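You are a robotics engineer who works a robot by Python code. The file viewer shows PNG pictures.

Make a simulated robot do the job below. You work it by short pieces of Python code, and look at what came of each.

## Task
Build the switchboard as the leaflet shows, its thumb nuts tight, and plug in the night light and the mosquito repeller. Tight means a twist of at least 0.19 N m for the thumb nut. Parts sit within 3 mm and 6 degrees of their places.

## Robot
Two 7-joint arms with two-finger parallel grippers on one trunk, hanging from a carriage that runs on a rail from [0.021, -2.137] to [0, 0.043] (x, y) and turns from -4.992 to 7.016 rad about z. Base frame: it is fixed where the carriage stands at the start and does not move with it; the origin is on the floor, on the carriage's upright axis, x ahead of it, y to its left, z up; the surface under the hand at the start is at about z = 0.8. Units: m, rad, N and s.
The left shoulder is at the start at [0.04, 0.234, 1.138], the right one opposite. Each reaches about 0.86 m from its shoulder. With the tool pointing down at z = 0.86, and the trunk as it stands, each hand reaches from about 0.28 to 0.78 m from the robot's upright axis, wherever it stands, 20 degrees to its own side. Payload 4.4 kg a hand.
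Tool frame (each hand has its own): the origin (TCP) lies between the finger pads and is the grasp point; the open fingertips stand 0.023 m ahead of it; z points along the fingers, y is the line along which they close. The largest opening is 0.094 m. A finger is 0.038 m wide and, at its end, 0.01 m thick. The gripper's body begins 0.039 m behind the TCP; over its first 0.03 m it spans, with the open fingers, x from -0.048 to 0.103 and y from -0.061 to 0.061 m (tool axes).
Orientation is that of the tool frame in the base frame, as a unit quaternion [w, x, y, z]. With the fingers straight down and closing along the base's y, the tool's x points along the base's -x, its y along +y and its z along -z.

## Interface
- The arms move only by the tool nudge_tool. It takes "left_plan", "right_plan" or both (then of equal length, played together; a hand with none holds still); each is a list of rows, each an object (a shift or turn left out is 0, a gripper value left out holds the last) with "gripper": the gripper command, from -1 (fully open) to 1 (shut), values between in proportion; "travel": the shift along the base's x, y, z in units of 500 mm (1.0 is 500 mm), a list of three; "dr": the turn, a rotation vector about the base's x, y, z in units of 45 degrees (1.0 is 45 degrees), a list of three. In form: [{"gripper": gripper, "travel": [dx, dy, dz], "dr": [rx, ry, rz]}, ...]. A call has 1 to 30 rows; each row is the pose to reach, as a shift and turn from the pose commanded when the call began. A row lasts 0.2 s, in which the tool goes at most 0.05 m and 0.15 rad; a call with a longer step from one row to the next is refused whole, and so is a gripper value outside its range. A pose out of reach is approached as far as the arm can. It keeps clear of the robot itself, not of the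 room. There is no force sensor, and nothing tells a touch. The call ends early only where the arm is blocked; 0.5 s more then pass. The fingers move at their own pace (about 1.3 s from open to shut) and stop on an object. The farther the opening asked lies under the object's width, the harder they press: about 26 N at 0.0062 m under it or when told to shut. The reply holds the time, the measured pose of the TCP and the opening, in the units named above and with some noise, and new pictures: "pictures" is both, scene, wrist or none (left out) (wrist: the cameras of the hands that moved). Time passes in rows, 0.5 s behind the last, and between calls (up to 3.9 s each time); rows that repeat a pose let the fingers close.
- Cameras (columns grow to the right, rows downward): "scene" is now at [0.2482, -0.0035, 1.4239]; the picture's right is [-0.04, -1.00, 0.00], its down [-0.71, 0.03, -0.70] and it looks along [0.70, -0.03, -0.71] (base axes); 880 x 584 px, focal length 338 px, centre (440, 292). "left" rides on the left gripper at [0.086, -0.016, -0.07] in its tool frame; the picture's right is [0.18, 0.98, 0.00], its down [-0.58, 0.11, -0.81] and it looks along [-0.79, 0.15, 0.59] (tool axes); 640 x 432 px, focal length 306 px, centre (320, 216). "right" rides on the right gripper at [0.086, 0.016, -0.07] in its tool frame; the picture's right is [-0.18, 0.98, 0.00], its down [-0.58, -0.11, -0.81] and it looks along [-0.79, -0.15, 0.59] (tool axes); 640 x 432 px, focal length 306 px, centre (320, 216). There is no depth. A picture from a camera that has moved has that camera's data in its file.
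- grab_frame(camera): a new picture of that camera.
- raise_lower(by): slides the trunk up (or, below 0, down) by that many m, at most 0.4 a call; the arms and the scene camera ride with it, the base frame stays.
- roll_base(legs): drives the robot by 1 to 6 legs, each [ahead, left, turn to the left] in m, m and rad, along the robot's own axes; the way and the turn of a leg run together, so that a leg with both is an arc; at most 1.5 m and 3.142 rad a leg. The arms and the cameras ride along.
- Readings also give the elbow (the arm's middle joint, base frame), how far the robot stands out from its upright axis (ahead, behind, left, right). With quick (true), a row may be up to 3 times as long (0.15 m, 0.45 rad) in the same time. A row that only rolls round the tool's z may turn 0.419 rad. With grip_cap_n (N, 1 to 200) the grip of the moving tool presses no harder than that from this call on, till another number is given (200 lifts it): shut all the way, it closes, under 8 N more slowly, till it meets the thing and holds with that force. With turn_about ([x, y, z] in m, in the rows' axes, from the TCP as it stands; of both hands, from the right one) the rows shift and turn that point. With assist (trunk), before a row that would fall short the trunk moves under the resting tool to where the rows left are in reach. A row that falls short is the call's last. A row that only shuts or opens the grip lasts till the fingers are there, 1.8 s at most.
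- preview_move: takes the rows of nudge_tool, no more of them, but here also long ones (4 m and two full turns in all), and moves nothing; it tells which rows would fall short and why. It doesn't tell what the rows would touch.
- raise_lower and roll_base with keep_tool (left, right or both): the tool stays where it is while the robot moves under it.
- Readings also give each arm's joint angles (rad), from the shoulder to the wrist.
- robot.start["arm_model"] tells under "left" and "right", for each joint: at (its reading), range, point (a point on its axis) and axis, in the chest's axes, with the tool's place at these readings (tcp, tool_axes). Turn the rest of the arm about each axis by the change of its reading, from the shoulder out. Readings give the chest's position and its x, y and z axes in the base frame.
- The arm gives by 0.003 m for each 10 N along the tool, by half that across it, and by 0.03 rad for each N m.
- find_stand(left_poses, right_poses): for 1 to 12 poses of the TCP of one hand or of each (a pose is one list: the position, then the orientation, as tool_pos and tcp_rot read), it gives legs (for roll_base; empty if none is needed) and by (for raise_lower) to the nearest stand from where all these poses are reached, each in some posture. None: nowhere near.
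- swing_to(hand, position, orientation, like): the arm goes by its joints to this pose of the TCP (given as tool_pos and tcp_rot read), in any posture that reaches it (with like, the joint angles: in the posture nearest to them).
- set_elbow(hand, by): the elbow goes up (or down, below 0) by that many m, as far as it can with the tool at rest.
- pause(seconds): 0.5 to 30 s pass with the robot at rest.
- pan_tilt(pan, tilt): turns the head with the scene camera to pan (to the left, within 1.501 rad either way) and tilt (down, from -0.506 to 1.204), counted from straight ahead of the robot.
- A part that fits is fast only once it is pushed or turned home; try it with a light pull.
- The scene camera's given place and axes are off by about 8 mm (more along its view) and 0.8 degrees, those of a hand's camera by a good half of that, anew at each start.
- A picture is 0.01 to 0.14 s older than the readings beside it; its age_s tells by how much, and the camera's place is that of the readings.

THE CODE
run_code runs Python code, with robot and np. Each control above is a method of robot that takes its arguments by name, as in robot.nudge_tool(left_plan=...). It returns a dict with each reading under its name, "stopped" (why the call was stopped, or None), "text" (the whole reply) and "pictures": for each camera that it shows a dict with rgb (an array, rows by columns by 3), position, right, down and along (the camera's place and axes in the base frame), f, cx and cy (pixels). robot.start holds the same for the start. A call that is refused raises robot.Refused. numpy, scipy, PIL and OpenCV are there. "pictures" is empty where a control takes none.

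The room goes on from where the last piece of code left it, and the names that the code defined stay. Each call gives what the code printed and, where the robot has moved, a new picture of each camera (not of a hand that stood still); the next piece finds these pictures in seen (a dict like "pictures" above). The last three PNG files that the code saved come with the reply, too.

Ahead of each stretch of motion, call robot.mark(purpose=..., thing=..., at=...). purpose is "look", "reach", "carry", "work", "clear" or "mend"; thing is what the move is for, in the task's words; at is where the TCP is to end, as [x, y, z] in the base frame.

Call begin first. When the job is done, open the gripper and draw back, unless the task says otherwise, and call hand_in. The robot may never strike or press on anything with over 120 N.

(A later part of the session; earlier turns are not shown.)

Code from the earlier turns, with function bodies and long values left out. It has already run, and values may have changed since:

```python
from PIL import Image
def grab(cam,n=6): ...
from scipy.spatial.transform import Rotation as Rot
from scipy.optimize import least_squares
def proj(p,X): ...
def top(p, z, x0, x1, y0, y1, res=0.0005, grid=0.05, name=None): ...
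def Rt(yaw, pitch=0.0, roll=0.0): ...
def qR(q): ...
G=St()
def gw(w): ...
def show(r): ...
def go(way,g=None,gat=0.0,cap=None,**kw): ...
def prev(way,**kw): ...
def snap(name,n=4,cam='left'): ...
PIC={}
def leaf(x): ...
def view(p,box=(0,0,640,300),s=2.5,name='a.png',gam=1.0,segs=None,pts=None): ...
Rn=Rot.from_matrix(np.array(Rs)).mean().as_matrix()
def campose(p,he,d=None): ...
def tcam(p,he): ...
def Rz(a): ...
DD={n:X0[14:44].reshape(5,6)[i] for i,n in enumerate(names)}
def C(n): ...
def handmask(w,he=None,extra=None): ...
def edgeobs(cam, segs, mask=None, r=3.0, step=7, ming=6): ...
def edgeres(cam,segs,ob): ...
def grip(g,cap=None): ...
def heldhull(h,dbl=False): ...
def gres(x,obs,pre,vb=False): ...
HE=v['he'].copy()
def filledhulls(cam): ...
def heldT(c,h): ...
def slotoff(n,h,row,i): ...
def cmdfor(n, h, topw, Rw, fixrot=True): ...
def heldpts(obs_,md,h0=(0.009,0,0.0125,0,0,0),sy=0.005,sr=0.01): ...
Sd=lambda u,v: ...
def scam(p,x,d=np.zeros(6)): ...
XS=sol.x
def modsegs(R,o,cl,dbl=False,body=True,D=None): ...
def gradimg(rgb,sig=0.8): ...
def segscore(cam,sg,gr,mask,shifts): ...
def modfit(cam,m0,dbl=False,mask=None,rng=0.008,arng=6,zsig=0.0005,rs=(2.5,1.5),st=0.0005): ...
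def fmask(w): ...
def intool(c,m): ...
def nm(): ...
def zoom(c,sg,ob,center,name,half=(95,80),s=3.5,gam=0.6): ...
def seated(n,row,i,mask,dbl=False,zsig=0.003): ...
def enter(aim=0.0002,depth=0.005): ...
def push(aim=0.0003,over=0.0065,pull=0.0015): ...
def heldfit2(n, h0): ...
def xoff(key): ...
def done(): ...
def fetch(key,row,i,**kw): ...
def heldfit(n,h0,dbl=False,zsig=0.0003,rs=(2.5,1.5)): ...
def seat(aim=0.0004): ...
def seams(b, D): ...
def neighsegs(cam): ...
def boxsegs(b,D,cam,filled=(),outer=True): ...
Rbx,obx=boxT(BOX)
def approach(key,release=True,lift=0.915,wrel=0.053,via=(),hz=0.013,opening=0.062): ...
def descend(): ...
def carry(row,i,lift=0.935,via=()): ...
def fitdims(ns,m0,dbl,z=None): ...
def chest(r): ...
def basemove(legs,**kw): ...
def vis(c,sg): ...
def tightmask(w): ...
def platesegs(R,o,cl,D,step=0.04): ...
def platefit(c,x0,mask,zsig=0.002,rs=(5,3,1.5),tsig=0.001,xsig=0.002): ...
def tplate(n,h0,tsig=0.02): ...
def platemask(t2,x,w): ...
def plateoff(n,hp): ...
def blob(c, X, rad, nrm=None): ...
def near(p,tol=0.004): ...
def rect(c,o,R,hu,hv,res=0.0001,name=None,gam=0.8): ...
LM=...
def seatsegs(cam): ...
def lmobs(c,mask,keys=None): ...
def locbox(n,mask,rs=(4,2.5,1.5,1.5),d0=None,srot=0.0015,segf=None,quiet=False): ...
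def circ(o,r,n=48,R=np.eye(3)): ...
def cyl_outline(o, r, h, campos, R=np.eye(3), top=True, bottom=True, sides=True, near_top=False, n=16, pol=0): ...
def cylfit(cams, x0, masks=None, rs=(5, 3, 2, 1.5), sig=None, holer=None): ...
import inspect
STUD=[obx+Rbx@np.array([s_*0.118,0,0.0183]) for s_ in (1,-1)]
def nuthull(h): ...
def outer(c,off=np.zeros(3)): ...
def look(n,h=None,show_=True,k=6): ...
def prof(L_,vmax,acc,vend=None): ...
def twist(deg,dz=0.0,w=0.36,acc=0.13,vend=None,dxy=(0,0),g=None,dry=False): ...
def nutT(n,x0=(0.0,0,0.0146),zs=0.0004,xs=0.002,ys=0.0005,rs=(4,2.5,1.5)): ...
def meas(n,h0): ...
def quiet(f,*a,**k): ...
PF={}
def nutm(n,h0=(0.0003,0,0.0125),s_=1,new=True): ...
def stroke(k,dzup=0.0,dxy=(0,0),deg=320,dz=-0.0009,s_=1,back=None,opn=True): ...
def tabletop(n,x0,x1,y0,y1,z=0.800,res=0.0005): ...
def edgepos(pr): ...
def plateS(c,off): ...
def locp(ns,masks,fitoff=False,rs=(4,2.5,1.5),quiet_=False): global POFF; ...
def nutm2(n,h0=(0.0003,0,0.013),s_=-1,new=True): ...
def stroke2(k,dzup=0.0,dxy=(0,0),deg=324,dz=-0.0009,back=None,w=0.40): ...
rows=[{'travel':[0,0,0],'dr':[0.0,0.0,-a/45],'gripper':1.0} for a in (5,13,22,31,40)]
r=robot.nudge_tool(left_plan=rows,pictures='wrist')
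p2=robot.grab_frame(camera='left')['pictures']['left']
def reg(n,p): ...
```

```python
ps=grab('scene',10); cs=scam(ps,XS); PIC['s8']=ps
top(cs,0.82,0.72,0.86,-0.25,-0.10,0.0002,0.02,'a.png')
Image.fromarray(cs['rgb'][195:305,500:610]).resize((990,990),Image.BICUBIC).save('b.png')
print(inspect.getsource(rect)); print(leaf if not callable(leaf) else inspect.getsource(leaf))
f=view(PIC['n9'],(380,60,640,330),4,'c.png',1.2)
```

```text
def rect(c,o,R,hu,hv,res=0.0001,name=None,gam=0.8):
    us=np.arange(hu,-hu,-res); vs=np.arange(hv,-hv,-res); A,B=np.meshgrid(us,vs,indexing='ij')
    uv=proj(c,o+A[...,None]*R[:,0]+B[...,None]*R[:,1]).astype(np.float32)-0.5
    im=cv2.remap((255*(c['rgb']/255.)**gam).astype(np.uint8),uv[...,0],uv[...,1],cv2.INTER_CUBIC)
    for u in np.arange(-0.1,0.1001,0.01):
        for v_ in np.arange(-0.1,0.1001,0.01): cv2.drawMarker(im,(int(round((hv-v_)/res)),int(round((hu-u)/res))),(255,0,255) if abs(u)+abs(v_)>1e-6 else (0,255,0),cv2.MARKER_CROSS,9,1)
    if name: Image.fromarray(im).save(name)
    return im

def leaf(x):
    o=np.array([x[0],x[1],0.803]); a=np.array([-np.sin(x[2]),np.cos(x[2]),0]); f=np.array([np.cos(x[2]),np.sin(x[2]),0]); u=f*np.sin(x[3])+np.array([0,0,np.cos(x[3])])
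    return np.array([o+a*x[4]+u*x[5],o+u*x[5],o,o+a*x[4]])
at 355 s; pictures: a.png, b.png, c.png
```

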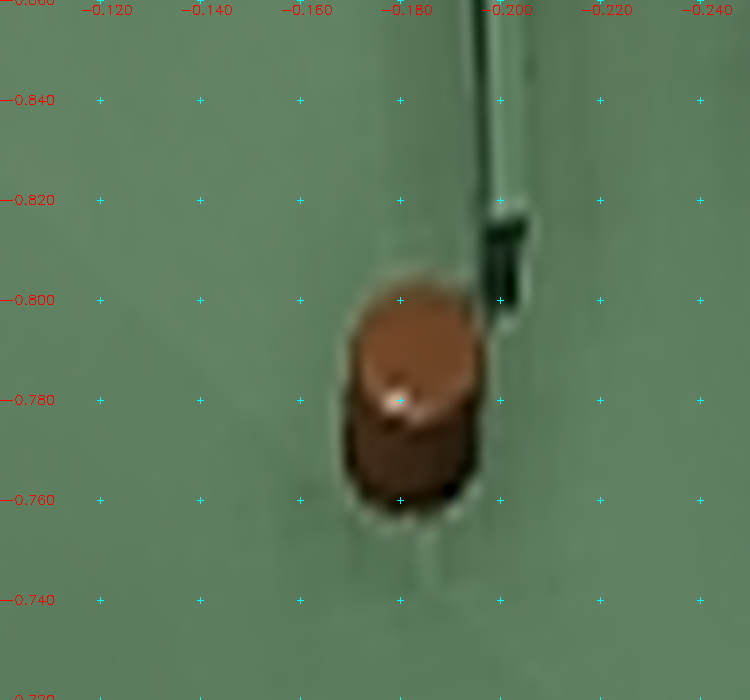

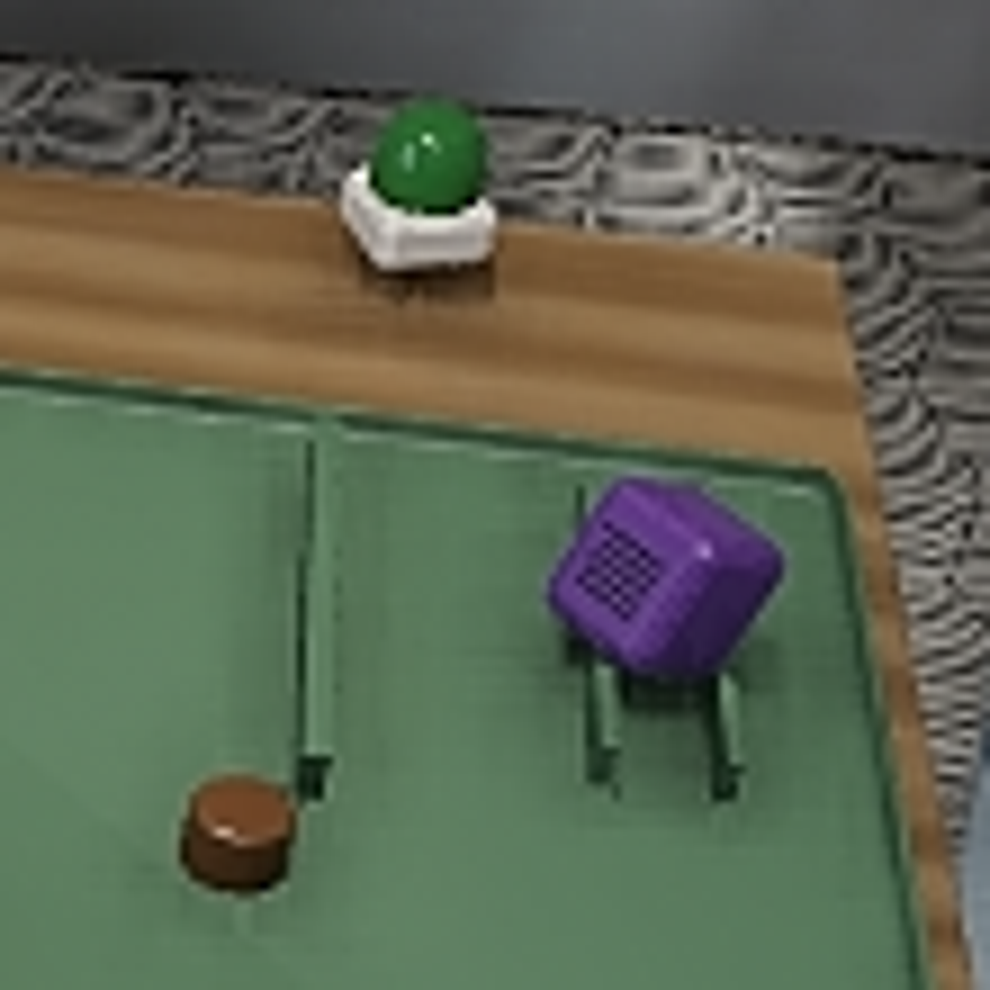

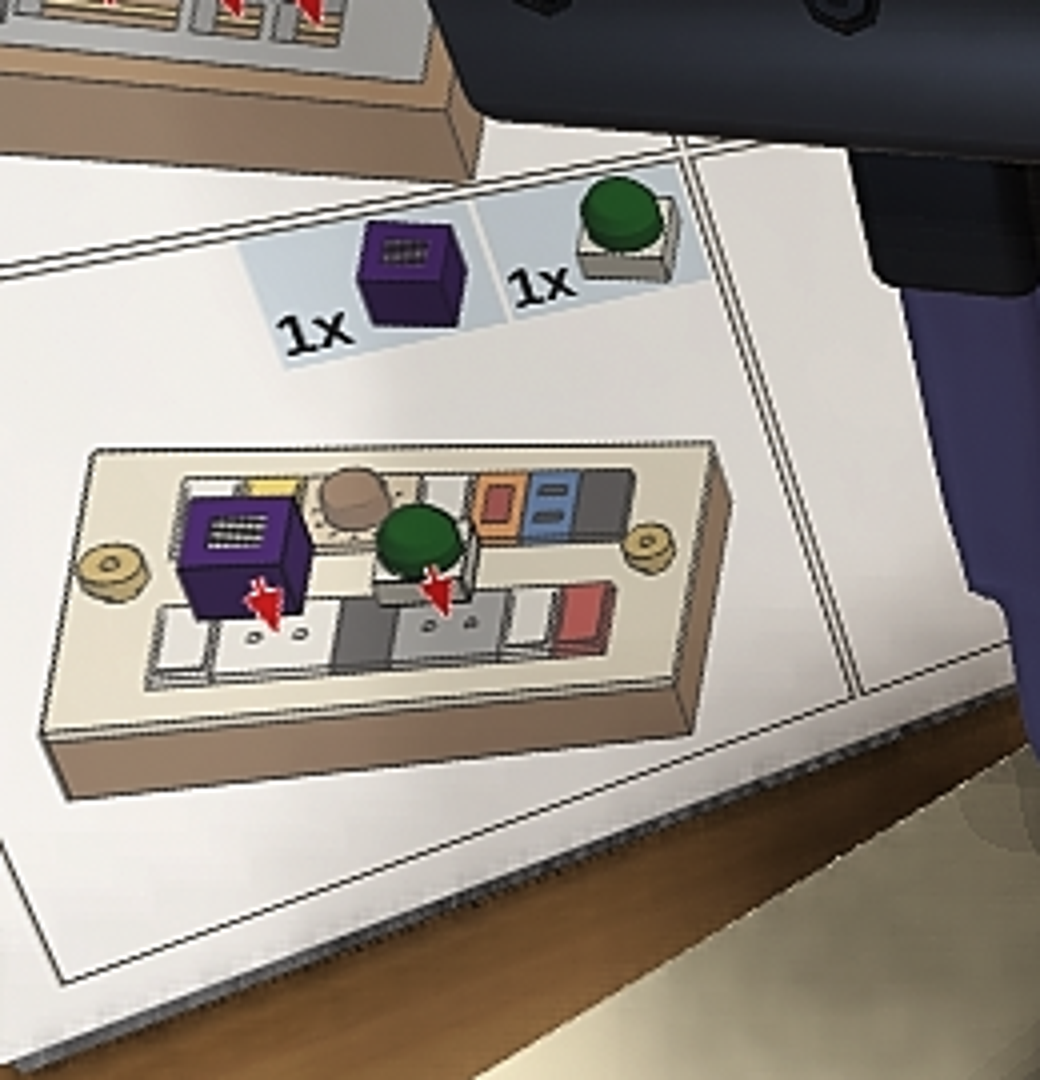

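```python
def simcam(p,R):
    Rtc=Rot.from_rotvec(HE[3:6]).as_matrix()@Rn; q={'position':np.array(p)+R@HE[:3],'f':306.,'cx':320.,'cy':216.}; q['right'],q['down'],q['along']=(R@Rtc).T; return q
def visfrac(p,R,w,X,rad):
    c=simcam(p,R); m=handmask(w); P_=np.array(X)+rad*np.array([[a,b,d] for a in(-1,0,1) for b in(-1,0,1) for d in(-1,0,1)]); u=proj(c,P_)
    ok=(u[:,0]>0)&(u[:,0]<639)&(u[:,1]>0)&(u[:,1]<431); ui=np.clip(u,0,[639,431]).astype(int); return round(float((ok&(m[ui[:,1],ui[:,0]]==0)).mean()),2),proj(c,np.array(X)).round()
for p in [(0.785,-0.175,0.93),(0.78,-0.17,0.96),(0.78,-0.17,0.99)]:
    for yw in(-50,-40,-30,-20,-10,0,15):
        print(p,yw,[visfrac(p,Rt(yw),w_,X,r_) for w_ in (0.05,0.09) for X,r_ in(((0.79,-0.183,0.812),0.012),((0.90,-0.285,0.84),0.028),((1.10,-0.224,0.83),0.025))])
```

```text
(0.785, -0.175, 0.93) -50 [(1.0, array([310.,  64.])), (0.96, array([304., 235.])), (0.0, array([444., 277.])), (1.0, array([310.,  64.])), (0.96, array([304., 235.])), (0.0, array([444., 277.]))]
(0.785, -0.175, 0.93) -40 [(1.0, array([307.,  63.])), (0.85, array([274., 233.])), (0.0, array([401., 285.])), (1.0, array([307.,  63.])), (0.96, array([274., 233.])), (0.3, array([401., 285.]))]
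(0.785, -0.175, 0.93) -30 [(1.0, array([305.,  61.])), (0.44, array([245., 227.])), (0.19, array([360., 289.])), (1.0, array([305.,  61.])), (1.0, array([245., 227.])), (0.33, array([360., 289.]))]
(0.785, -0.175, 0.93) -20 [(1.0, array([303.,  59.])), (0.11, array([214., 218.])), (0.26, array([320., 291.])), (1.0, array([303.,  59.])), (0.7, array([214., 218.])), (0.26, array([320., 291.]))]
(0.785, -0.175, 0.93) -10 [(1.0, array([301.,  57.])), (0.11, array([182., 206.])), (0.22, array([280., 290.])), (1.0, array([301.,  57.])), (0.37, array([182., 206.])), (0.22, array([280., 290.]))]
(0.785, -0.175, 0.93) 0 [(1.0, array([300.,  55.])), (0.52, array([149., 189.])), (0.15, array([238., 286.])), (1.0, array([300.,  55.])), (0.04, array([149., 189.])), (0.22, array([238., 286.]))]
(0.785, -0.175, 0.93) 15 [(1.0, array([299.,  50.])), (0.96, array([ 96., 154.])), (0.0, array([172., 273.])), (1.0, array([299.,  50.])), (0.48, array([ 96., 154.])), (0.15, array([172., 273.]))]
(0.78, -0.17, 0.96) -50 [(1.0, array([310.,  51.])), (1.0, array([304., 214.])), (0.0, array([437., 259.])), (1.0, array([310.,  51.])), (1.0, array([304., 214.])), (0.0, array([437., 259.]))]
(0.78, -0.17, 0.96) -40 [(1.0, array([306.,  50.])), (0.89, array([276., 211.])), (0.0, array([395., 267.])), (1.0, array([306.,  50.])), (1.0, array([276., 211.])), (0.56, array([395., 267.]))]
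(0.78, -0.17, 0.96) -30 [(1.0, array([302.,  48.])), (0.44, array([247., 206.])), (0.48, array([356., 271.])), (1.0, array([302.,  48.])), (1.0, array([247., 206.])), (0.74, array([356., 271.]))]
(0.78, -0.17, 0.96) -20 [(1.0, array([299.,  45.])), (0.11, array([218., 196.])), (0.59, array([317., 273.])), (1.0, array([299.,  45.])), (0.7, array([218., 196.])), (0.59, array([317., 273.]))]
(0.78, -0.17, 0.96) -10 [(1.0, array([296.,  42.])), (0.26, array([187., 183.])), (0.56, array([278., 271.])), (1.0, array([296.,  42.])), (0.3, array([187., 183.])), (0.56, array([278., 271.]))]
(0.78, -0.17, 0.96) 0 [(1.0, array([293.,  38.])), (0.56, array([156., 166.])), (0.22, array([238., 267.])), (1.0, array([293.,  38.])), (0.04, array([156., 166.])), (0.56, array([238., 267.]))]
(0.78, -0.17, 0.96) 15 [(0.96, array([290.,  31.])), (1.0, array([106., 128.])), (0.0, array([174., 253.])), (0.96, array([290.,  31.])), (0.63, array([106., 128.])), (0.26, array([174., 253.]))]
(0.78, -0.17, 0.99) -50 [(0.96, array([311.,  31.])), (1.0, array([305., 192.])), (0.0, array([432., 240.])), (0.96, array([311.,  31.])), (1.0, array([305., 192.])), (0.0, array([432., 240.]))]
(0.78, -0.17, 0.99) -40 [(0.96, array([307.,  30.])), (0.89, array([278., 189.])), (0.0, array([392., 249.])), (0.96, array([307.,  30.])), (1.0, array([278., 189.])), (0.67, array([392., 249.]))]
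(0.78, -0.17, 0.99) -30 [(0.96, array([303.,  28.])), (0.48, array([251., 183.])), (0.67, array([354., 253.])), (0.96, array([303.,  28.])), (1.0, array([251., 183.])), (1.0, array([354., 253.]))]
(0.78, -0.17, 0.99) -20 [(0.96, array([300.,  25.])), (0.19, array([224., 173.])), (0.96, array([317., 255.])), (0.96, array([300.,  25.])), (0.78, array([224., 173.])), (0.96, array([317., 255.]))]
(0.78, -0.17, 0.99) -10 [(0.89, array([298.,  22.])), (0.3, array([195., 160.])), (0.96, array([280., 253.])), (0.89, array([298.,  22.])), (0.41, array([195., 160.])), (0.96, array([280., 253.]))]
(0.78, -0.17, 0.99) 0 [(0.81, array([295.,  19.])), (0.67, array([166., 142.])), (0.44, array([241., 248.])), (0.81, array([295.,  19.])), (0.26, array([166., 142.])), (1.0, array([241., 248.]))]
(0.78, -0.17, 0.99) 15 [(0.74, array([293.,  12.])), (1.0, array([121., 104.])), (0.0, array([180., 234.])), (0.74, array([293.,  12.])), (0.74, array([121., 104.])), (0.33, array([180., 234.]))]
at 355 s; pictures: none, as the robot has not moved
```

```python
way=[((0.607,0.311,0.935),Rt(-189)),((0.70,0.07,0.95),Rt(-118)),((0.785,-0.175,0.93),Rt(-47))]
prev(way,w=0.145,v=0.045)
robot.mark(purpose='reach',thing='knob of the fan regulator',at=[0.785,-0.175,0.93])
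go(way,g=gw(0.052),gat=1.0,w=0.145,v=0.045)
snap('b1',8); c=C('b1')
x,sg,ob=cylfit([c],[0.790,-0.183,0.820,0.013,0.016],[tightmask(PIC['b1']['w'])],rs=(7,4,2.5,1.5),sig=[1,1,0.002,0.002,0.003])
zoom(c,sg[0],ob[0],x[:3],'a.png',half=(60,50),s=6,gam=0.7)
zoom(c,None,None,np.array([0.90,-0.285,0.84]),'b.png',half=(70,60),s=7,gam=0.7)
```

```text
21 every row is in reach
t 359.4 stopped None cmd [ 0.785 -0.175  0.93 ] err mm [ 0.  -0.6  2.7] rot deg [-0.21  0.09 -0.03] w 0.0518 q [1.382, 1.066, -1.087, 1.127, 1.351, -1.815, 0.206] chest z 1.0463
cyl [ 0.7882 -0.1847  0.8201] r,h [14.01 16.75] [38] sd [0.81 0.72 1.99 0.2  0.86]
at 359 s; pictures: scene, left, a.png, b.png
```

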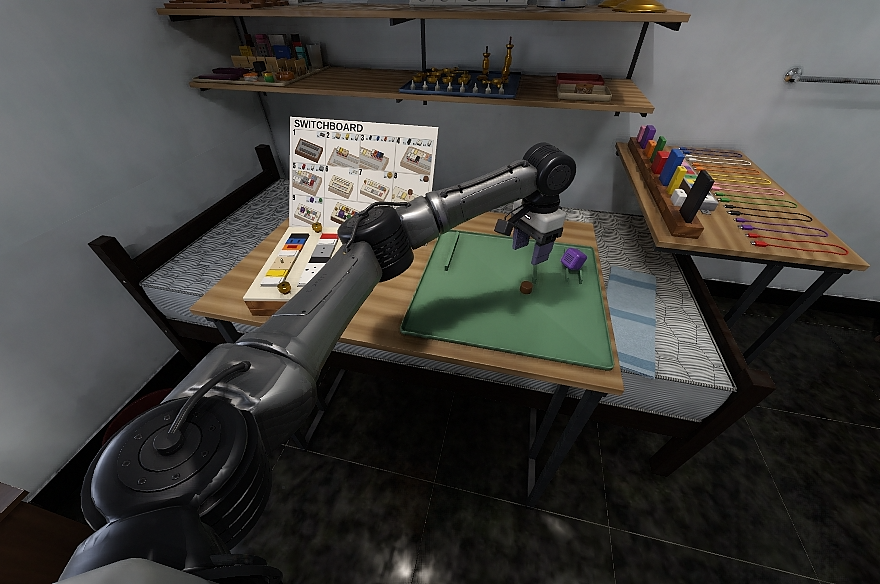

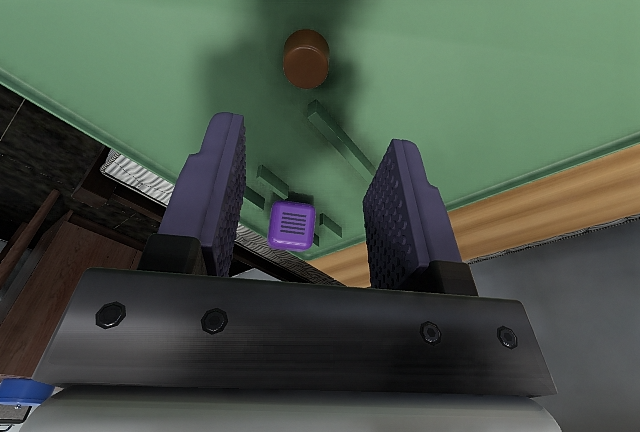

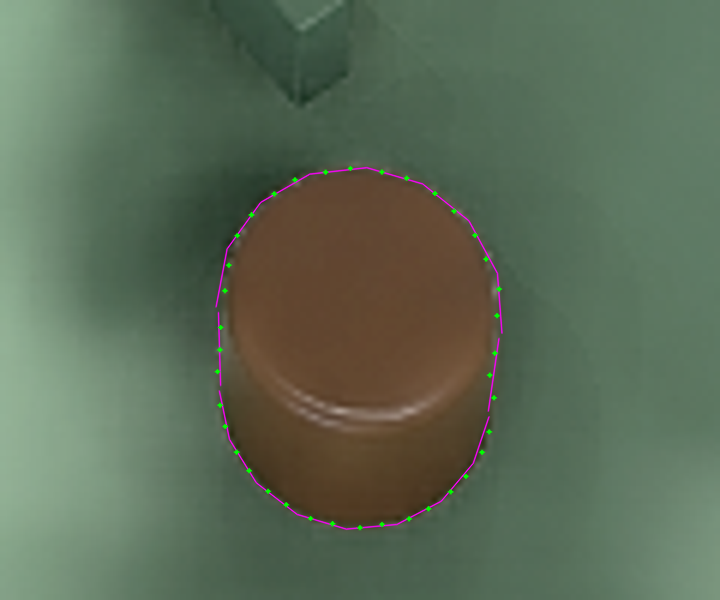

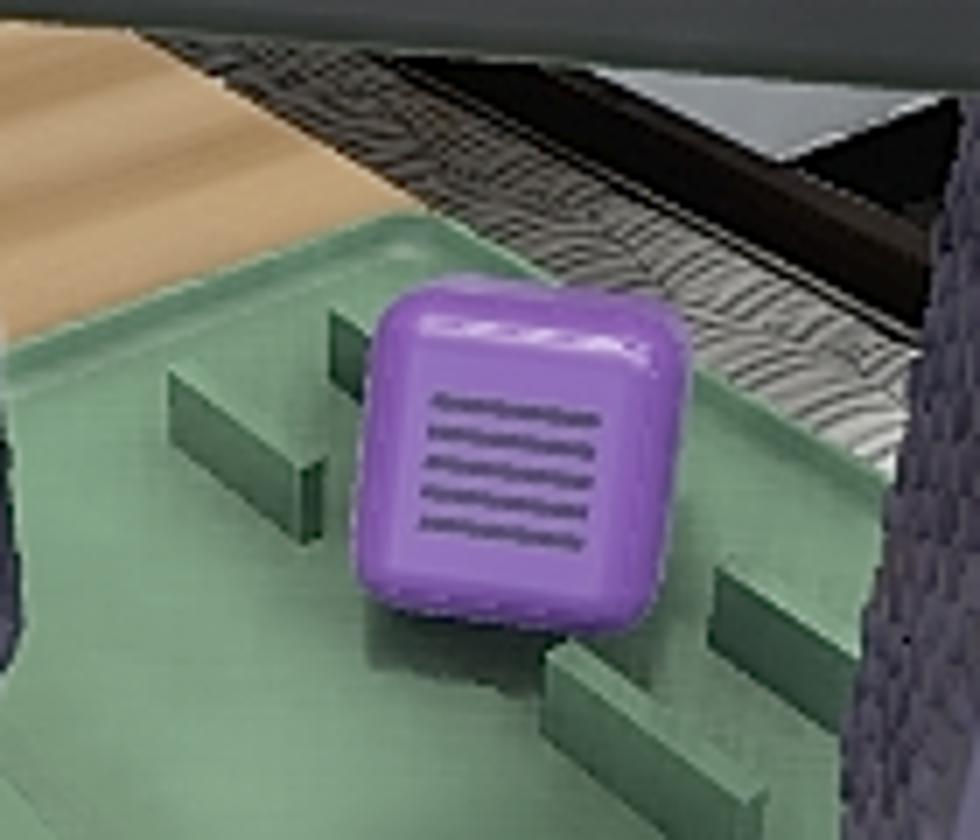

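```python
c=C('b1'); 
tgt=np.array([0.7878,-0.1838,0.8303])
robot.mark(purpose='reach',thing='knob of the fan regulator',at=[float(a) for a in tgt])
go([((tgt[0],tgt[1],0.87),Rt(-47)),(tgt,Rt(-47))],g=gw(0.042),v=0.03,acc=0.011,rad=0.02)
snap('b2',8); c=C('b2')
x,sgs,obs=cylfit([C('b1'),c],[0.7882,-0.1847,0.820,0.014,0.016],[tightmask(PIC['b1']['w']),tightmask(PIC['b2']['w'])],rs=(7,4,2.5,1.5),sig=[1,1,0.002,0.002,0.003])
print('in tool',(c['R'].T@(x[:3]-c['t'])*1000).round(2))
zoom(c,sgs[1],obs[1],x[:3],'a.png',half=(95,80),s=4,gam=0.6)
```

```text
t 361.0 stopped None cmd [ 0.7878 -0.1838  0.8303] err mm [-0.7  0.2  1.7] rot deg [-0.62  0.02 -0.03] w 0.0416 q [1.203, 1.042, -1.087, 1.096, 1.34, -1.62, 0.197] chest z 1.0463
cyl [ 0.7882 -0.1841  0.8209] r,h [13.91 16.65] [38, 52] sd [0.19 0.15 0.29 0.08 0.26]
in tool [-0.7   0.53 11.35]
at 361 s; pictures: scene, left, a.png
```

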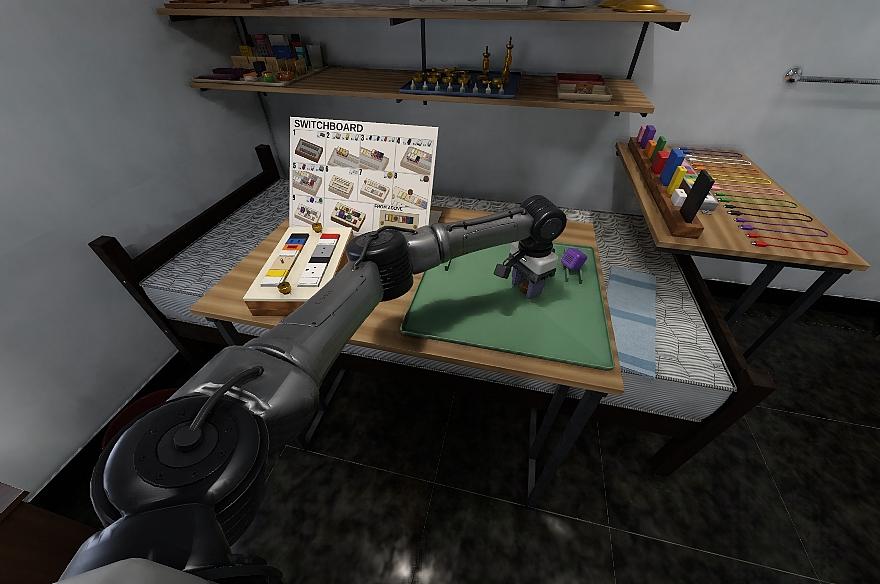

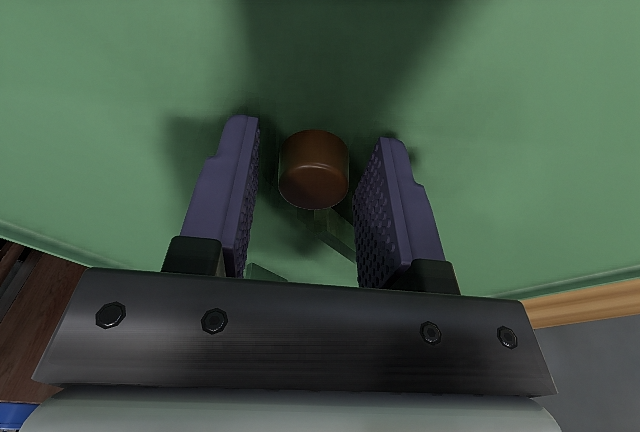

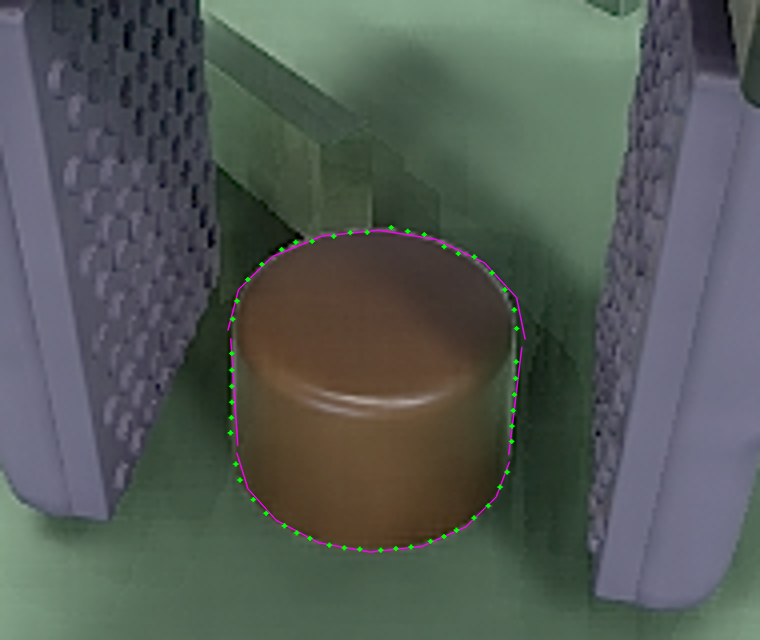

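```python
REG=np.mean([obx+Rbx@LM['d%d'%i][0] for i in range(12) if 'd%d'%i in LM],0); print(REG, Rbx.T@(REG-obx), {k:(v[0]*1000).round(1) for k,v in LM.items()})
cams=[C(n) for n in('o3','o4','o5')]
zoom(cams[0],None,None,REG+[0,0,0.006],'a.png',half=(45,45),s=9,gam=1.0)
for n in PIC:
    if n in DD:
        c=C(n); u=proj(c,REG+[0,0,0.006]); d=np.linalg.norm(c['position']-REG)
        if 0<u[0]<640 and 0<u[1]<432 and d<0.17 and (REG-c['position'])@c['along']>0 and handmask(PIC[n]['w'])[int(u[1]),int(u[0])]==0: print(n,u.round(),round(d,3),end='; ')
```

```text
[0.6878 0.3723 0.8616] [-0.0249  0.0398  0.014 ] {'d0': array([-6.3, 39.8, 14. ]), 'd1': array([-8.8, 49.1, 14. ]), 'd2': array([-15.6,  55.9,  14. ]), 'd3': array([-24.9,  58.4,  14. ]), 'd4': array([-34.2,  55.9,  14. ]), 'd5': array([-41. ,  49.1,  14. ]), 'd6': array([-43.5,  39.8,  14. ]), 'd7': array([-41. ,  30.5,  14. ]), 'd8': array([-34.2,  23.7,  14. ]), 'd9': array([-24.9,  21.2,  14. ]), 'd10': array([-15.6,  23.7,  14. ]), 'd11': array([-8.8, 30.5, 14. ]), 'w1': array([-59.6, -40.1,  13.7]), 'w2': array([-40.5, -40.1,  13.7]), 'we': array([-49.8, -24.7,  14.1]), 'g1': array([ 15.6, -40. ,  13.7]), 'g2': array([ 34.7, -40. ,  13.7])}
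h3 [295. 245.] 0.161; h4 [293. 256.] 0.161; h5 [293. 271.] 0.156; h6 [291. 263.] 0.164; h7 [297. 239.] 0.17; h8 [296. 254.] 0.165; h9 [294. 266.] 0.161; h10 [294. 267.] 0.161; h11 [294. 267.] 0.161; p3 [301. 185.] 0.156; p4 [304. 204.] 0.151; p5 [300. 236.] 0.139; p8 [314. 141.] 0.138; p9 [310. 161.] 0.132; p10 [311. 194.] 0.119; p13 [336.  27.] 0.117; p14 [340.  47.] 0.106; p15 [340.  79.] 0.09; p43 [515. 130.] 0.155; p44 [521. 149.] 0.15; p45 [544. 183.] 0.139; p48 [580.  61.] 0.146; p49 [597.  76.] 0.138; p50 [632. 110.] 0.126; q6 [426. 121.] 0.129; q7 [436. 126.] 0.126; q8 [435. 141.] 0.121; q9 [437. 139.] 0.12; o3 [48. 75.] 0.166; o4 [27. 97.] 0.156; o5 [ 24. 104.] 0.154; k1a [ 21. 105.] 0.153; k2a [ 19. 110.] 0.152; k3a [ 17. 110.] 0.152;
at 361 s; pictures: a.png
```

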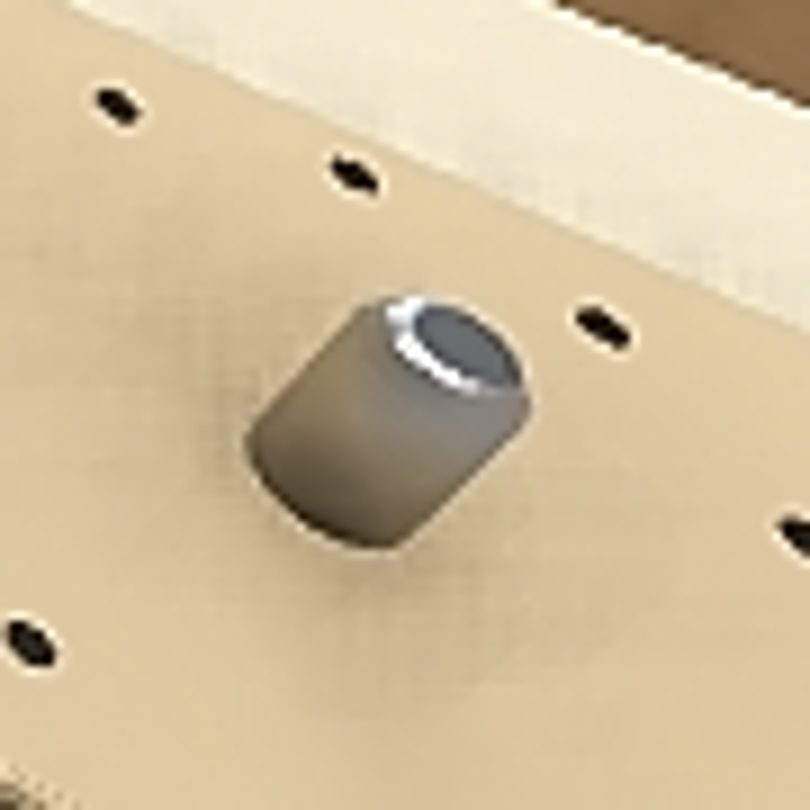

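```python
ns_=['o3','p10','p14','p44','p49','q6']
x,sgs,obs=cylfit([C(n) for n in ns_],[REG[0],REG[1],REG[2]+0.010,0.003,0.010],[handmask(PIC[n]['w']) for n in ns_],rs=(4,2.5,1.5))
SHAFT=x.copy(); print((x[:3]-REG)*1000)
zoom(C('o3'),sgs[0],obs[0],REG+[0,0,0.006],'b.png',half=(45,45),s=7,gam=1.0)
grip(1.0)
way=[((0.783,-0.17,0.90),Rt(-45)),((REG[0],REG[1]-0.03,0.935),Rt(8)),((REG[0]-0.0003,REG[1]+0.0008,0.915),Rt(12.5))]
prev(way,v=0.045)
if G.last['left_width']>0.022:
    robot.mark(purpose='carry',thing='knob of the fan regulator',at=[float(a) for a in way[-1][0]])
    go(way,v=0.045,vend=0.009)
    snap('b3',8); c=C('b3'); zoom(c,None,None,REG+[0,0,0.02],'a.png',half=(95,80),s=5,gam=0.8)
```

```text
cyl [0.6878 0.3725 0.8708] r,h [2.96 9.44] [11, 6, 16, 6, 16, 6] sd [0.04 0.08 0.14 0.03 0.18]
[0.0389 0.1562 9.1342]
t 361.9 stopped None cmd [ 0.7878 -0.1838  0.8303] err mm [-0.6  0.   1.6] rot deg [-0.62  0.02 -0.03] w 0.0265 q [1.203, 1.042, -1.086, 1.094, 1.339, -1.62, 0.197] chest z 1.0463
17 every row is in reach
t 366.0 stopped None cmd [0.6875 0.3731 0.915 ] err mm [ 0.  -0.6  2.3] rot deg [-0.28 -0.61 -0.21] w 0.0265 q [1.21, 2.292, -1.482, 1.545, 1.817, -1.386, 0.473] chest z 1.0478
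at 366 s; pictures: scene, left, b.png, a.png
```

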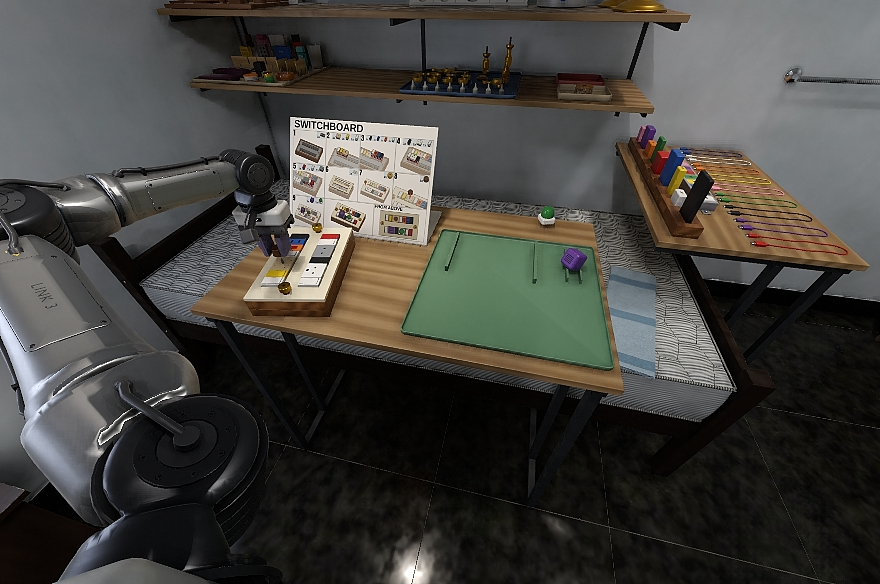

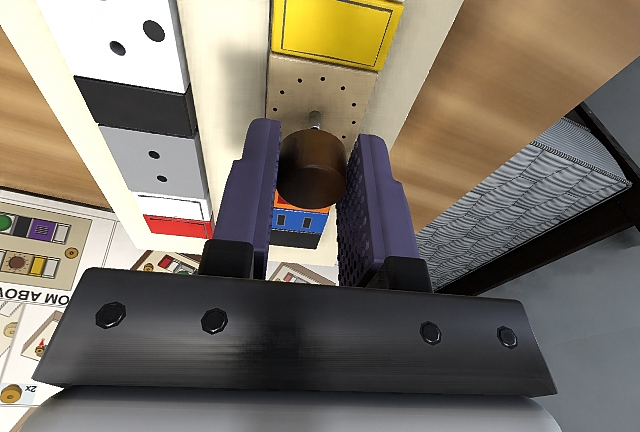

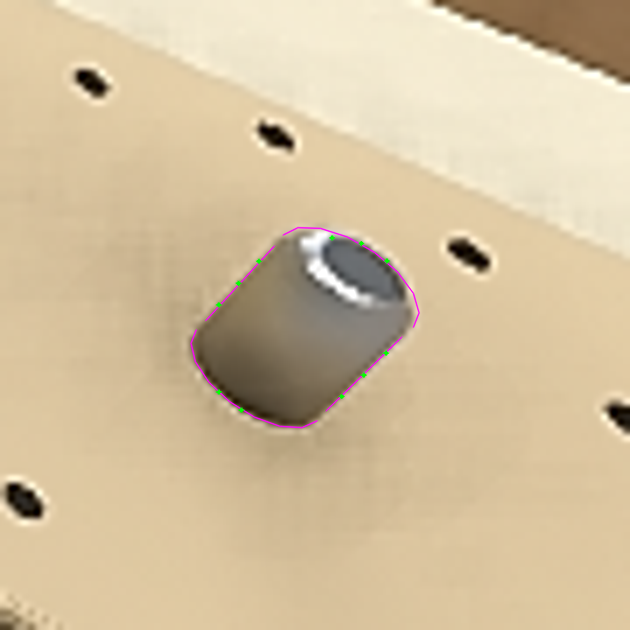

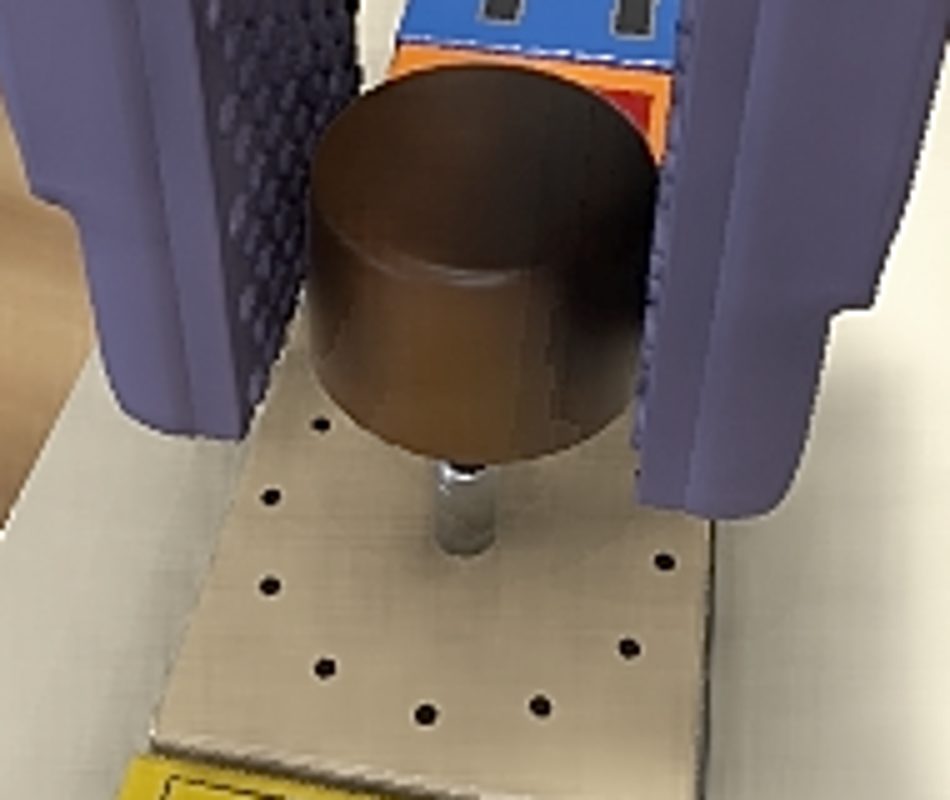

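```python
def knobsegs(o,rb,rt,H,cp):
    # o: centre of the foot, z up
    S_=cyl_outline(o+[0,0,0.001],rb,0.001,cp,top=False,sides=False)+cyl_outline(o+[0,0,H],rt,0.001,cp,bottom=False,sides=False)
    c=cp-o; az=np.arctan2(c[1],c[0]); d=np.hypot(c[0],c[1]); k=(rb-rt)/H; ha=np.arccos((rb-k*c[2])/d)
    for s in(-1,1):
        E=np.array([np.cos(az+s*ha),np.sin(az+s*ha),0]); S_.append((o+(rb-k*0.001)*E+[0,0,0.001],o+(rt+k*0.003)*E+[0,0,H-0.003],E,0))
    return S_
def tooldown(n):
    tc=tcam(PIC[n],HE); F=np.diag([1,-1,-1.]); cc=dict(tc)
    for k in('position','right','down','along'): cc[k]=F@tc[k]
    return cc
ms={n:tightmask(PIC[n]['w']+0.001) for n in('b1','b2','b3')}; c3=tooldown('b3')
x=np.r_[0.7882,-0.1841,0.804,0.0142,0.0132,0.017,np.zeros(6),-0.0005,0,0]
for r_ in(4,2.5,1.5):
    def CS(x):
        ca=[campose(PIC['b1'],HE,np.r_[x[6:9],0,0,0]),campose(PIC['b2'],HE,np.r_[x[9:12],0,0,0]),c3]
        hb=ca[1]['R'].T@(x[:3]-ca[1]['t']); o3=np.array([hb[0]+x[12],x[13],-hb[2]+x[14]])
        return ca,[x[:3],x[:3],o3]
    ca,os_=CS(x); rel=[c['position']-o for c,o in zip(ca,os_)]
    SGf=lambda x,i,os_:knobsegs(os_[i],x[3],x[4],x[5],os_[i]+rel[i])
    obs=[edgeobs(ca[i],SGf(x,i,os_),ms[n],r_,step=4,ming=4) for i,n in enumerate(ms)]
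    def f(x):
        ca,os_=CS(x); e=np.concatenate([edgeres(ca[i],SGf(x,i,os_),obs[i]) for i in range(3)])/0.6
        zs=[ca[i]['t'][2]-PIC[n]['cmd'][0][2]-0.0012 for i,n in enumerate(('b1','b2'))]
        return np.r_[e/(1+e**2)**0.35,(x[2]-0.804)/0.0004,x[6:8]/0.0006,x[9:11]/0.0006,np.array(zs)/0.0007,x[12]/0.001,x[13]/0.0005,x[14]/0.0003,(x[3]-(x[3]-x[4])*0.28-0.01368)/0.0002]
    so=least_squares(f,x,x_scale=0.001); x=so.x
ca,os_=CS(x); print((x*1000).round(2)); KN=x[3:6].copy(); hk=os_[2]*[1,-1,-1]; print('foot in tool',hk*1000,[len(o) for o in obs])
zoom(c3,SGf(x,2,os_),obs[2],os_[2]+[0,0,0.008],'a.png',half=(70,60),s=6,gam=0.7)
def knobhull(h): return [[h+np.array([0.0145*np.cos(a),0.0145*np.sin(a),z]) for a in np.arange(16)*np.pi/8 for z in(0,-0.018)]]
locp(['b3'],[handmask(PIC['b3']['w'],extra=knobhull(hk))]); c=C('b3')
print('foot - shaft',((c['t']+c['R']@hk-np.r_[REG[:2],REG[2]+0.0095])*1000).round(2),'tilt',np.degrees(Rot.from_matrix(c['R']@G.R.T).as_rotvec()).round(2))
```

```text
[ 787.8  -183.93  804.13   14.19   13.39   16.73    0.2     0.26   -1.66   -0.2    -0.26   -1.02   -0.14    0.14   -0.15]
foot in tool [-0.3296 -0.1438 27.2562] [36, 50, 31]
b3 d [-0.35 -0.6  -0.88 -1.63 -0.11  1.17] sd [0.11 0.11 0.14] edges 51 med 0.16 lm 11 0.52 tcp-cmd [-0.23 -1.49  1.55]
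foot - shaft [-0.   -0.9  18.15] tilt [-0.29 -0.38 -0.05]
at 366 s; pictures: a.png
```

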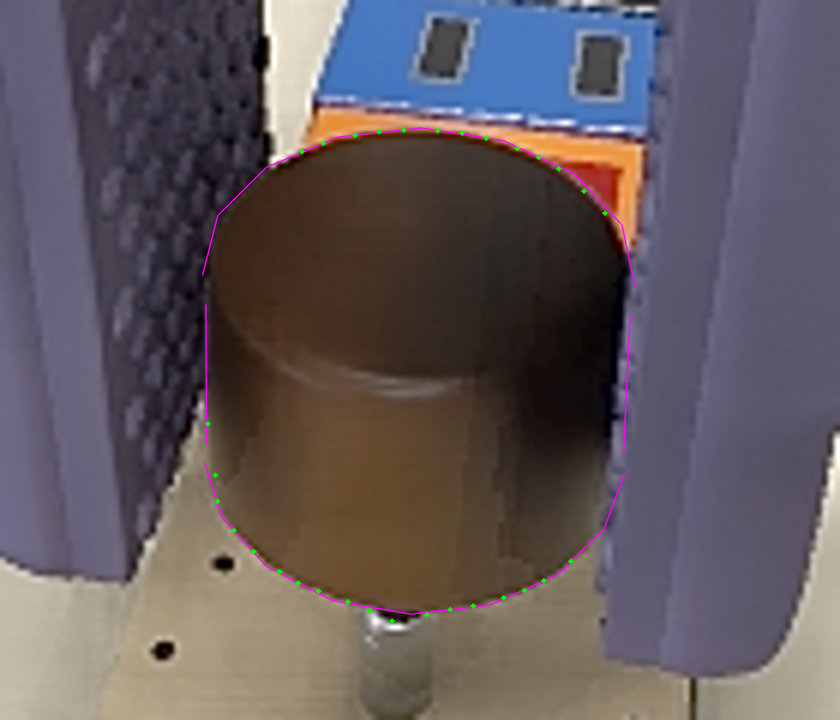

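```python
def kmeas(n):
    snap(n,6); w=PIC[n]['w']; cc=tooldown(n); o=hk*[1,-1,-1]; m=tightmask(w+0.001)
    o0=o.copy()
    for r_ in(5,2.5,1.5):
        rel=cc['position']-o; S=lambda o:knobsegs(o,*KN,o+rel); ob=edgeobs(cc,S(o),m,r_,step=4,ming=4)
        def f(o):
            e=edgeres(cc,S(o),ob)/0.6; return np.r_[e/(1+e**2)**0.35,(o-o0)/[0.0002,0.001,0.002]]
        o=least_squares(f,o,x_scale=0.001).x
    h=o*[1,-1,-1]; locp([n],[handmask(w,extra=knobhull(h))]); c=C(n); X=c['t']+c['R']@h
    print('knob foot in tool',(h*1000).round(2),'foot rel. regulator top',((X-REG)*1000).round(2)); return X-REG
tgt=G.p+np.array([0.0,0.0007,-0.0212])
robot.mark(purpose='carry',thing='knob of the fan regulator',at=[float(a) for a in tgt])
go([(G.p+np.array([0.0,0.0007,-0.012]),G.R),(tgt,G.R)],v=0.008,acc=0.005,vend=0.003,rad=0.003)
e=kmeas('b4'); zoom(C('b4'),None,None,REG+[0,0,0.012],'a.png',half=(80,70),s=5,gam=0.8)
```

```text
t 367.2 stopped None cmd [0.6875 0.3738 0.8938] err mm [ 1.1 -0.9  6.1] rot deg [-0.43 -0.28 -0.1 ] w 0.0265 q [1.225, 2.281, -1.531, 1.541, 1.81, -1.351, 0.469] chest z 1.048
b4 d [-0.28  0.15 -0.28 -0.89 -1.75  1.53] sd [0.14 0.1  0.15] edges 39 med 0.11 lm 7 0.52 tcp-cmd [ 0.63 -0.8   5.67]
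knob foot in tool [-0.45 -0.03 27.42] foot rel. regulator top [ 0.93  0.59 10.4 ]
at 367 s; pictures: scene, left, a.png
```

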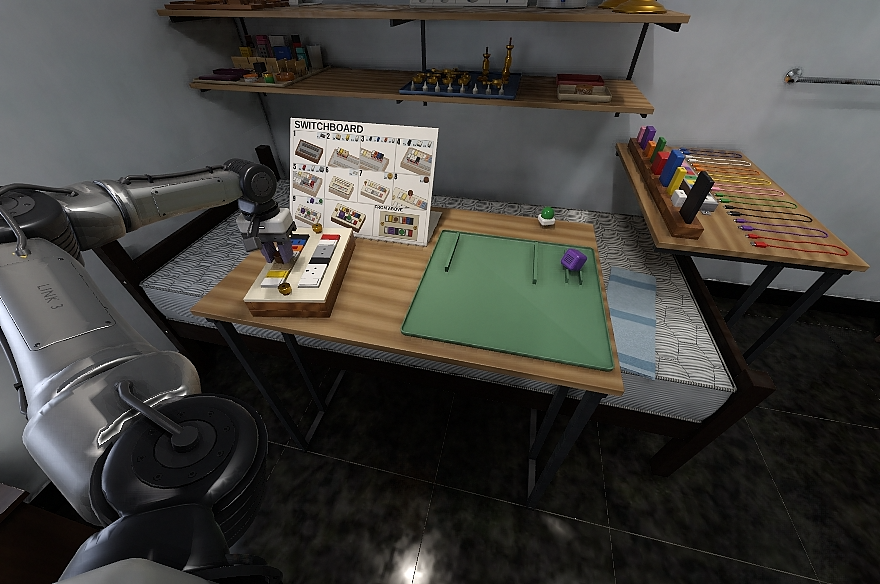

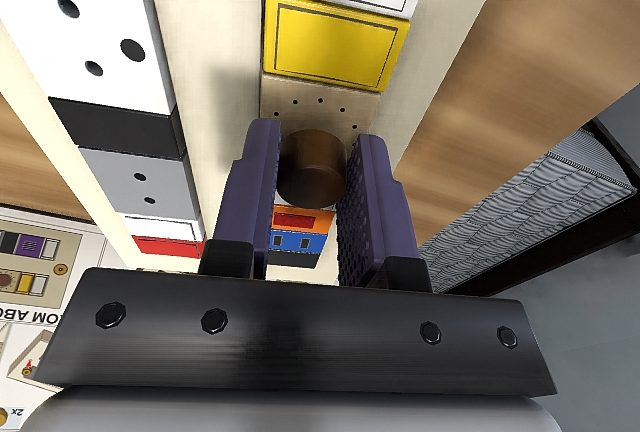

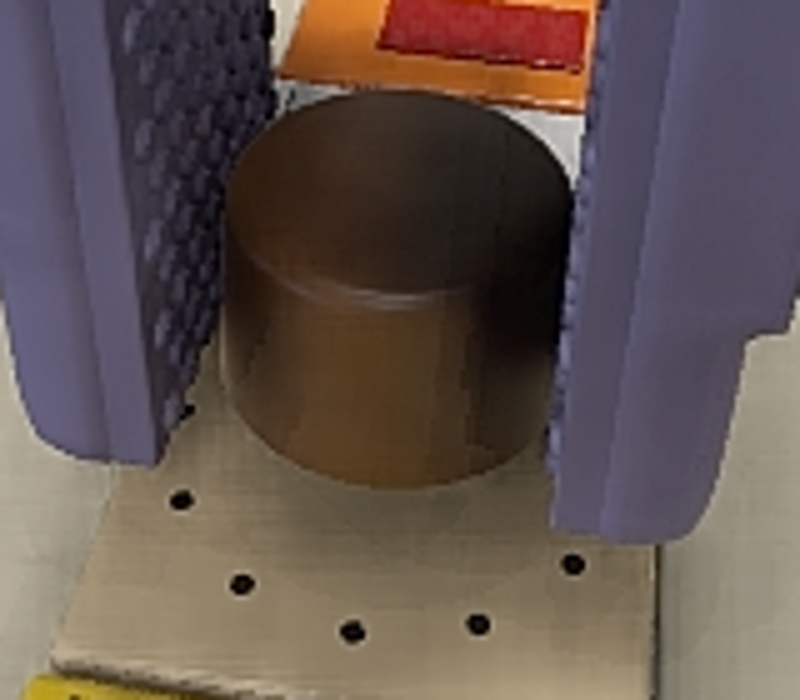

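```python
tgt=G.p+np.array([-0.0011,-0.0007,0.0015])
robot.mark(purpose='carry',thing='knob of the fan regulator',at=[float(a) for a in tgt])
go([(G.p+np.array([-0.0002,-0.0001,0.002]),G.R),(tgt,G.R)],v=0.0015,acc=0.0015,rad=0.0005)
e=kmeas('b5')
```

```text
t 367.9 stopped None cmd [0.6864 0.3731 0.8953] err mm [ 1.6 -1.3  1.5] rot deg [-0.3  -0.38 -0.21] w 0.0265 q [1.227, 2.283, -1.536, 1.552, 1.805, -1.342, 0.476] chest z 1.0476
b5 d [-1.    0.24 -0.59 -1.1  -1.37  2.01] sd [0.13 0.09 0.13] edges 40 med 0.12 lm 8 0.60 tcp-cmd [ 0.13 -1.12  1.04]
knob foot in tool [-0.44 -0.03 27.37] foot rel. regulator top [-0.65 -0.38  7.32]
at 368 s; pictures: scene, left
```

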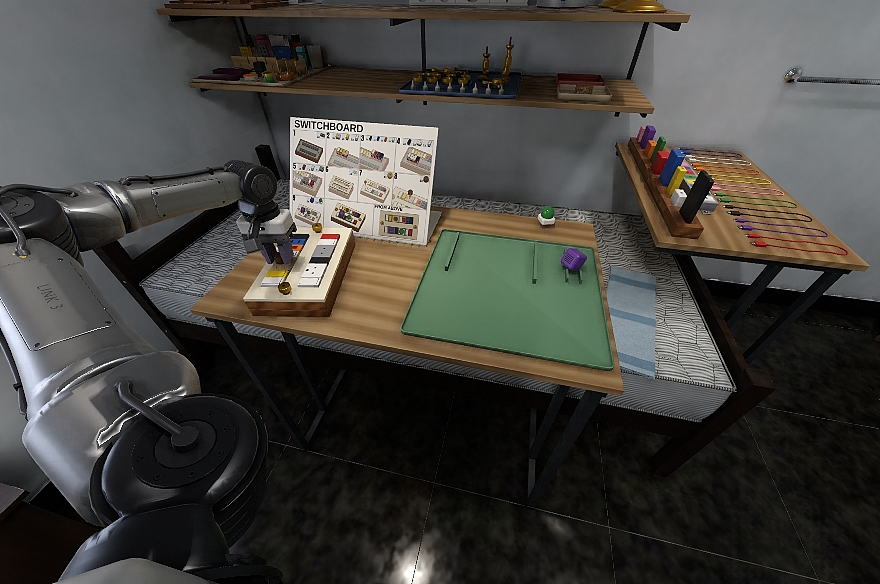

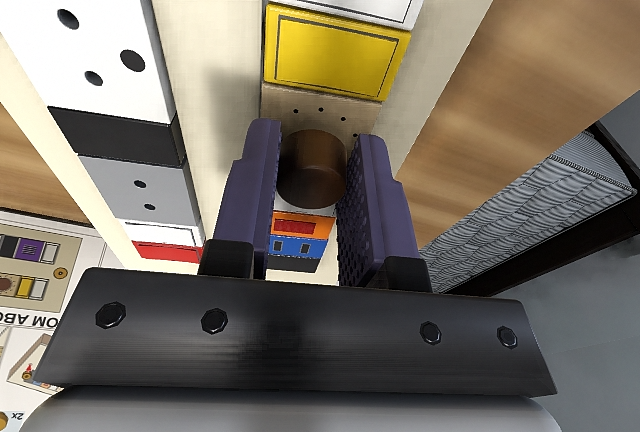

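```python
tgt=G.p+np.array([0.0003,0.0002,-0.0135])
robot.mark(purpose='work',thing='knob of the fan regulator',at=[float(a) for a in tgt+[0,0,0.006]])
go([(tgt,G.R)],v=0.004,acc=0.003,vend=0.002)
e=kmeas('b6'); zoom(C('b6'),None,None,REG+[0,0,0.008],'a.png',half=(80,70),s=5,gam=0.8)
```

```text
t 369.1 stopped None cmd [0.6867 0.3733 0.8818] err mm [-0.2 -0.9  6.7] rot deg [-0.43 -0.28 -0.33] w 0.0272 q [1.234, 2.279, -1.557, 1.55, 1.805, -1.328, 0.473] chest z 1.0474
b6 d [-0.37 -0.26  0.49 -1.11 -1.36  1.95] sd [0.13 0.08 0.13] edges 39 med 0.13 lm 8 0.40 tcp-cmd [-0.18 -1.05  8.05]
knob foot in tool [-0.38 -0.04 27.01] foot rel. regulator top [-0.75 -0.19  1.2 ]
at 369 s; pictures: scene, left, a.png
```

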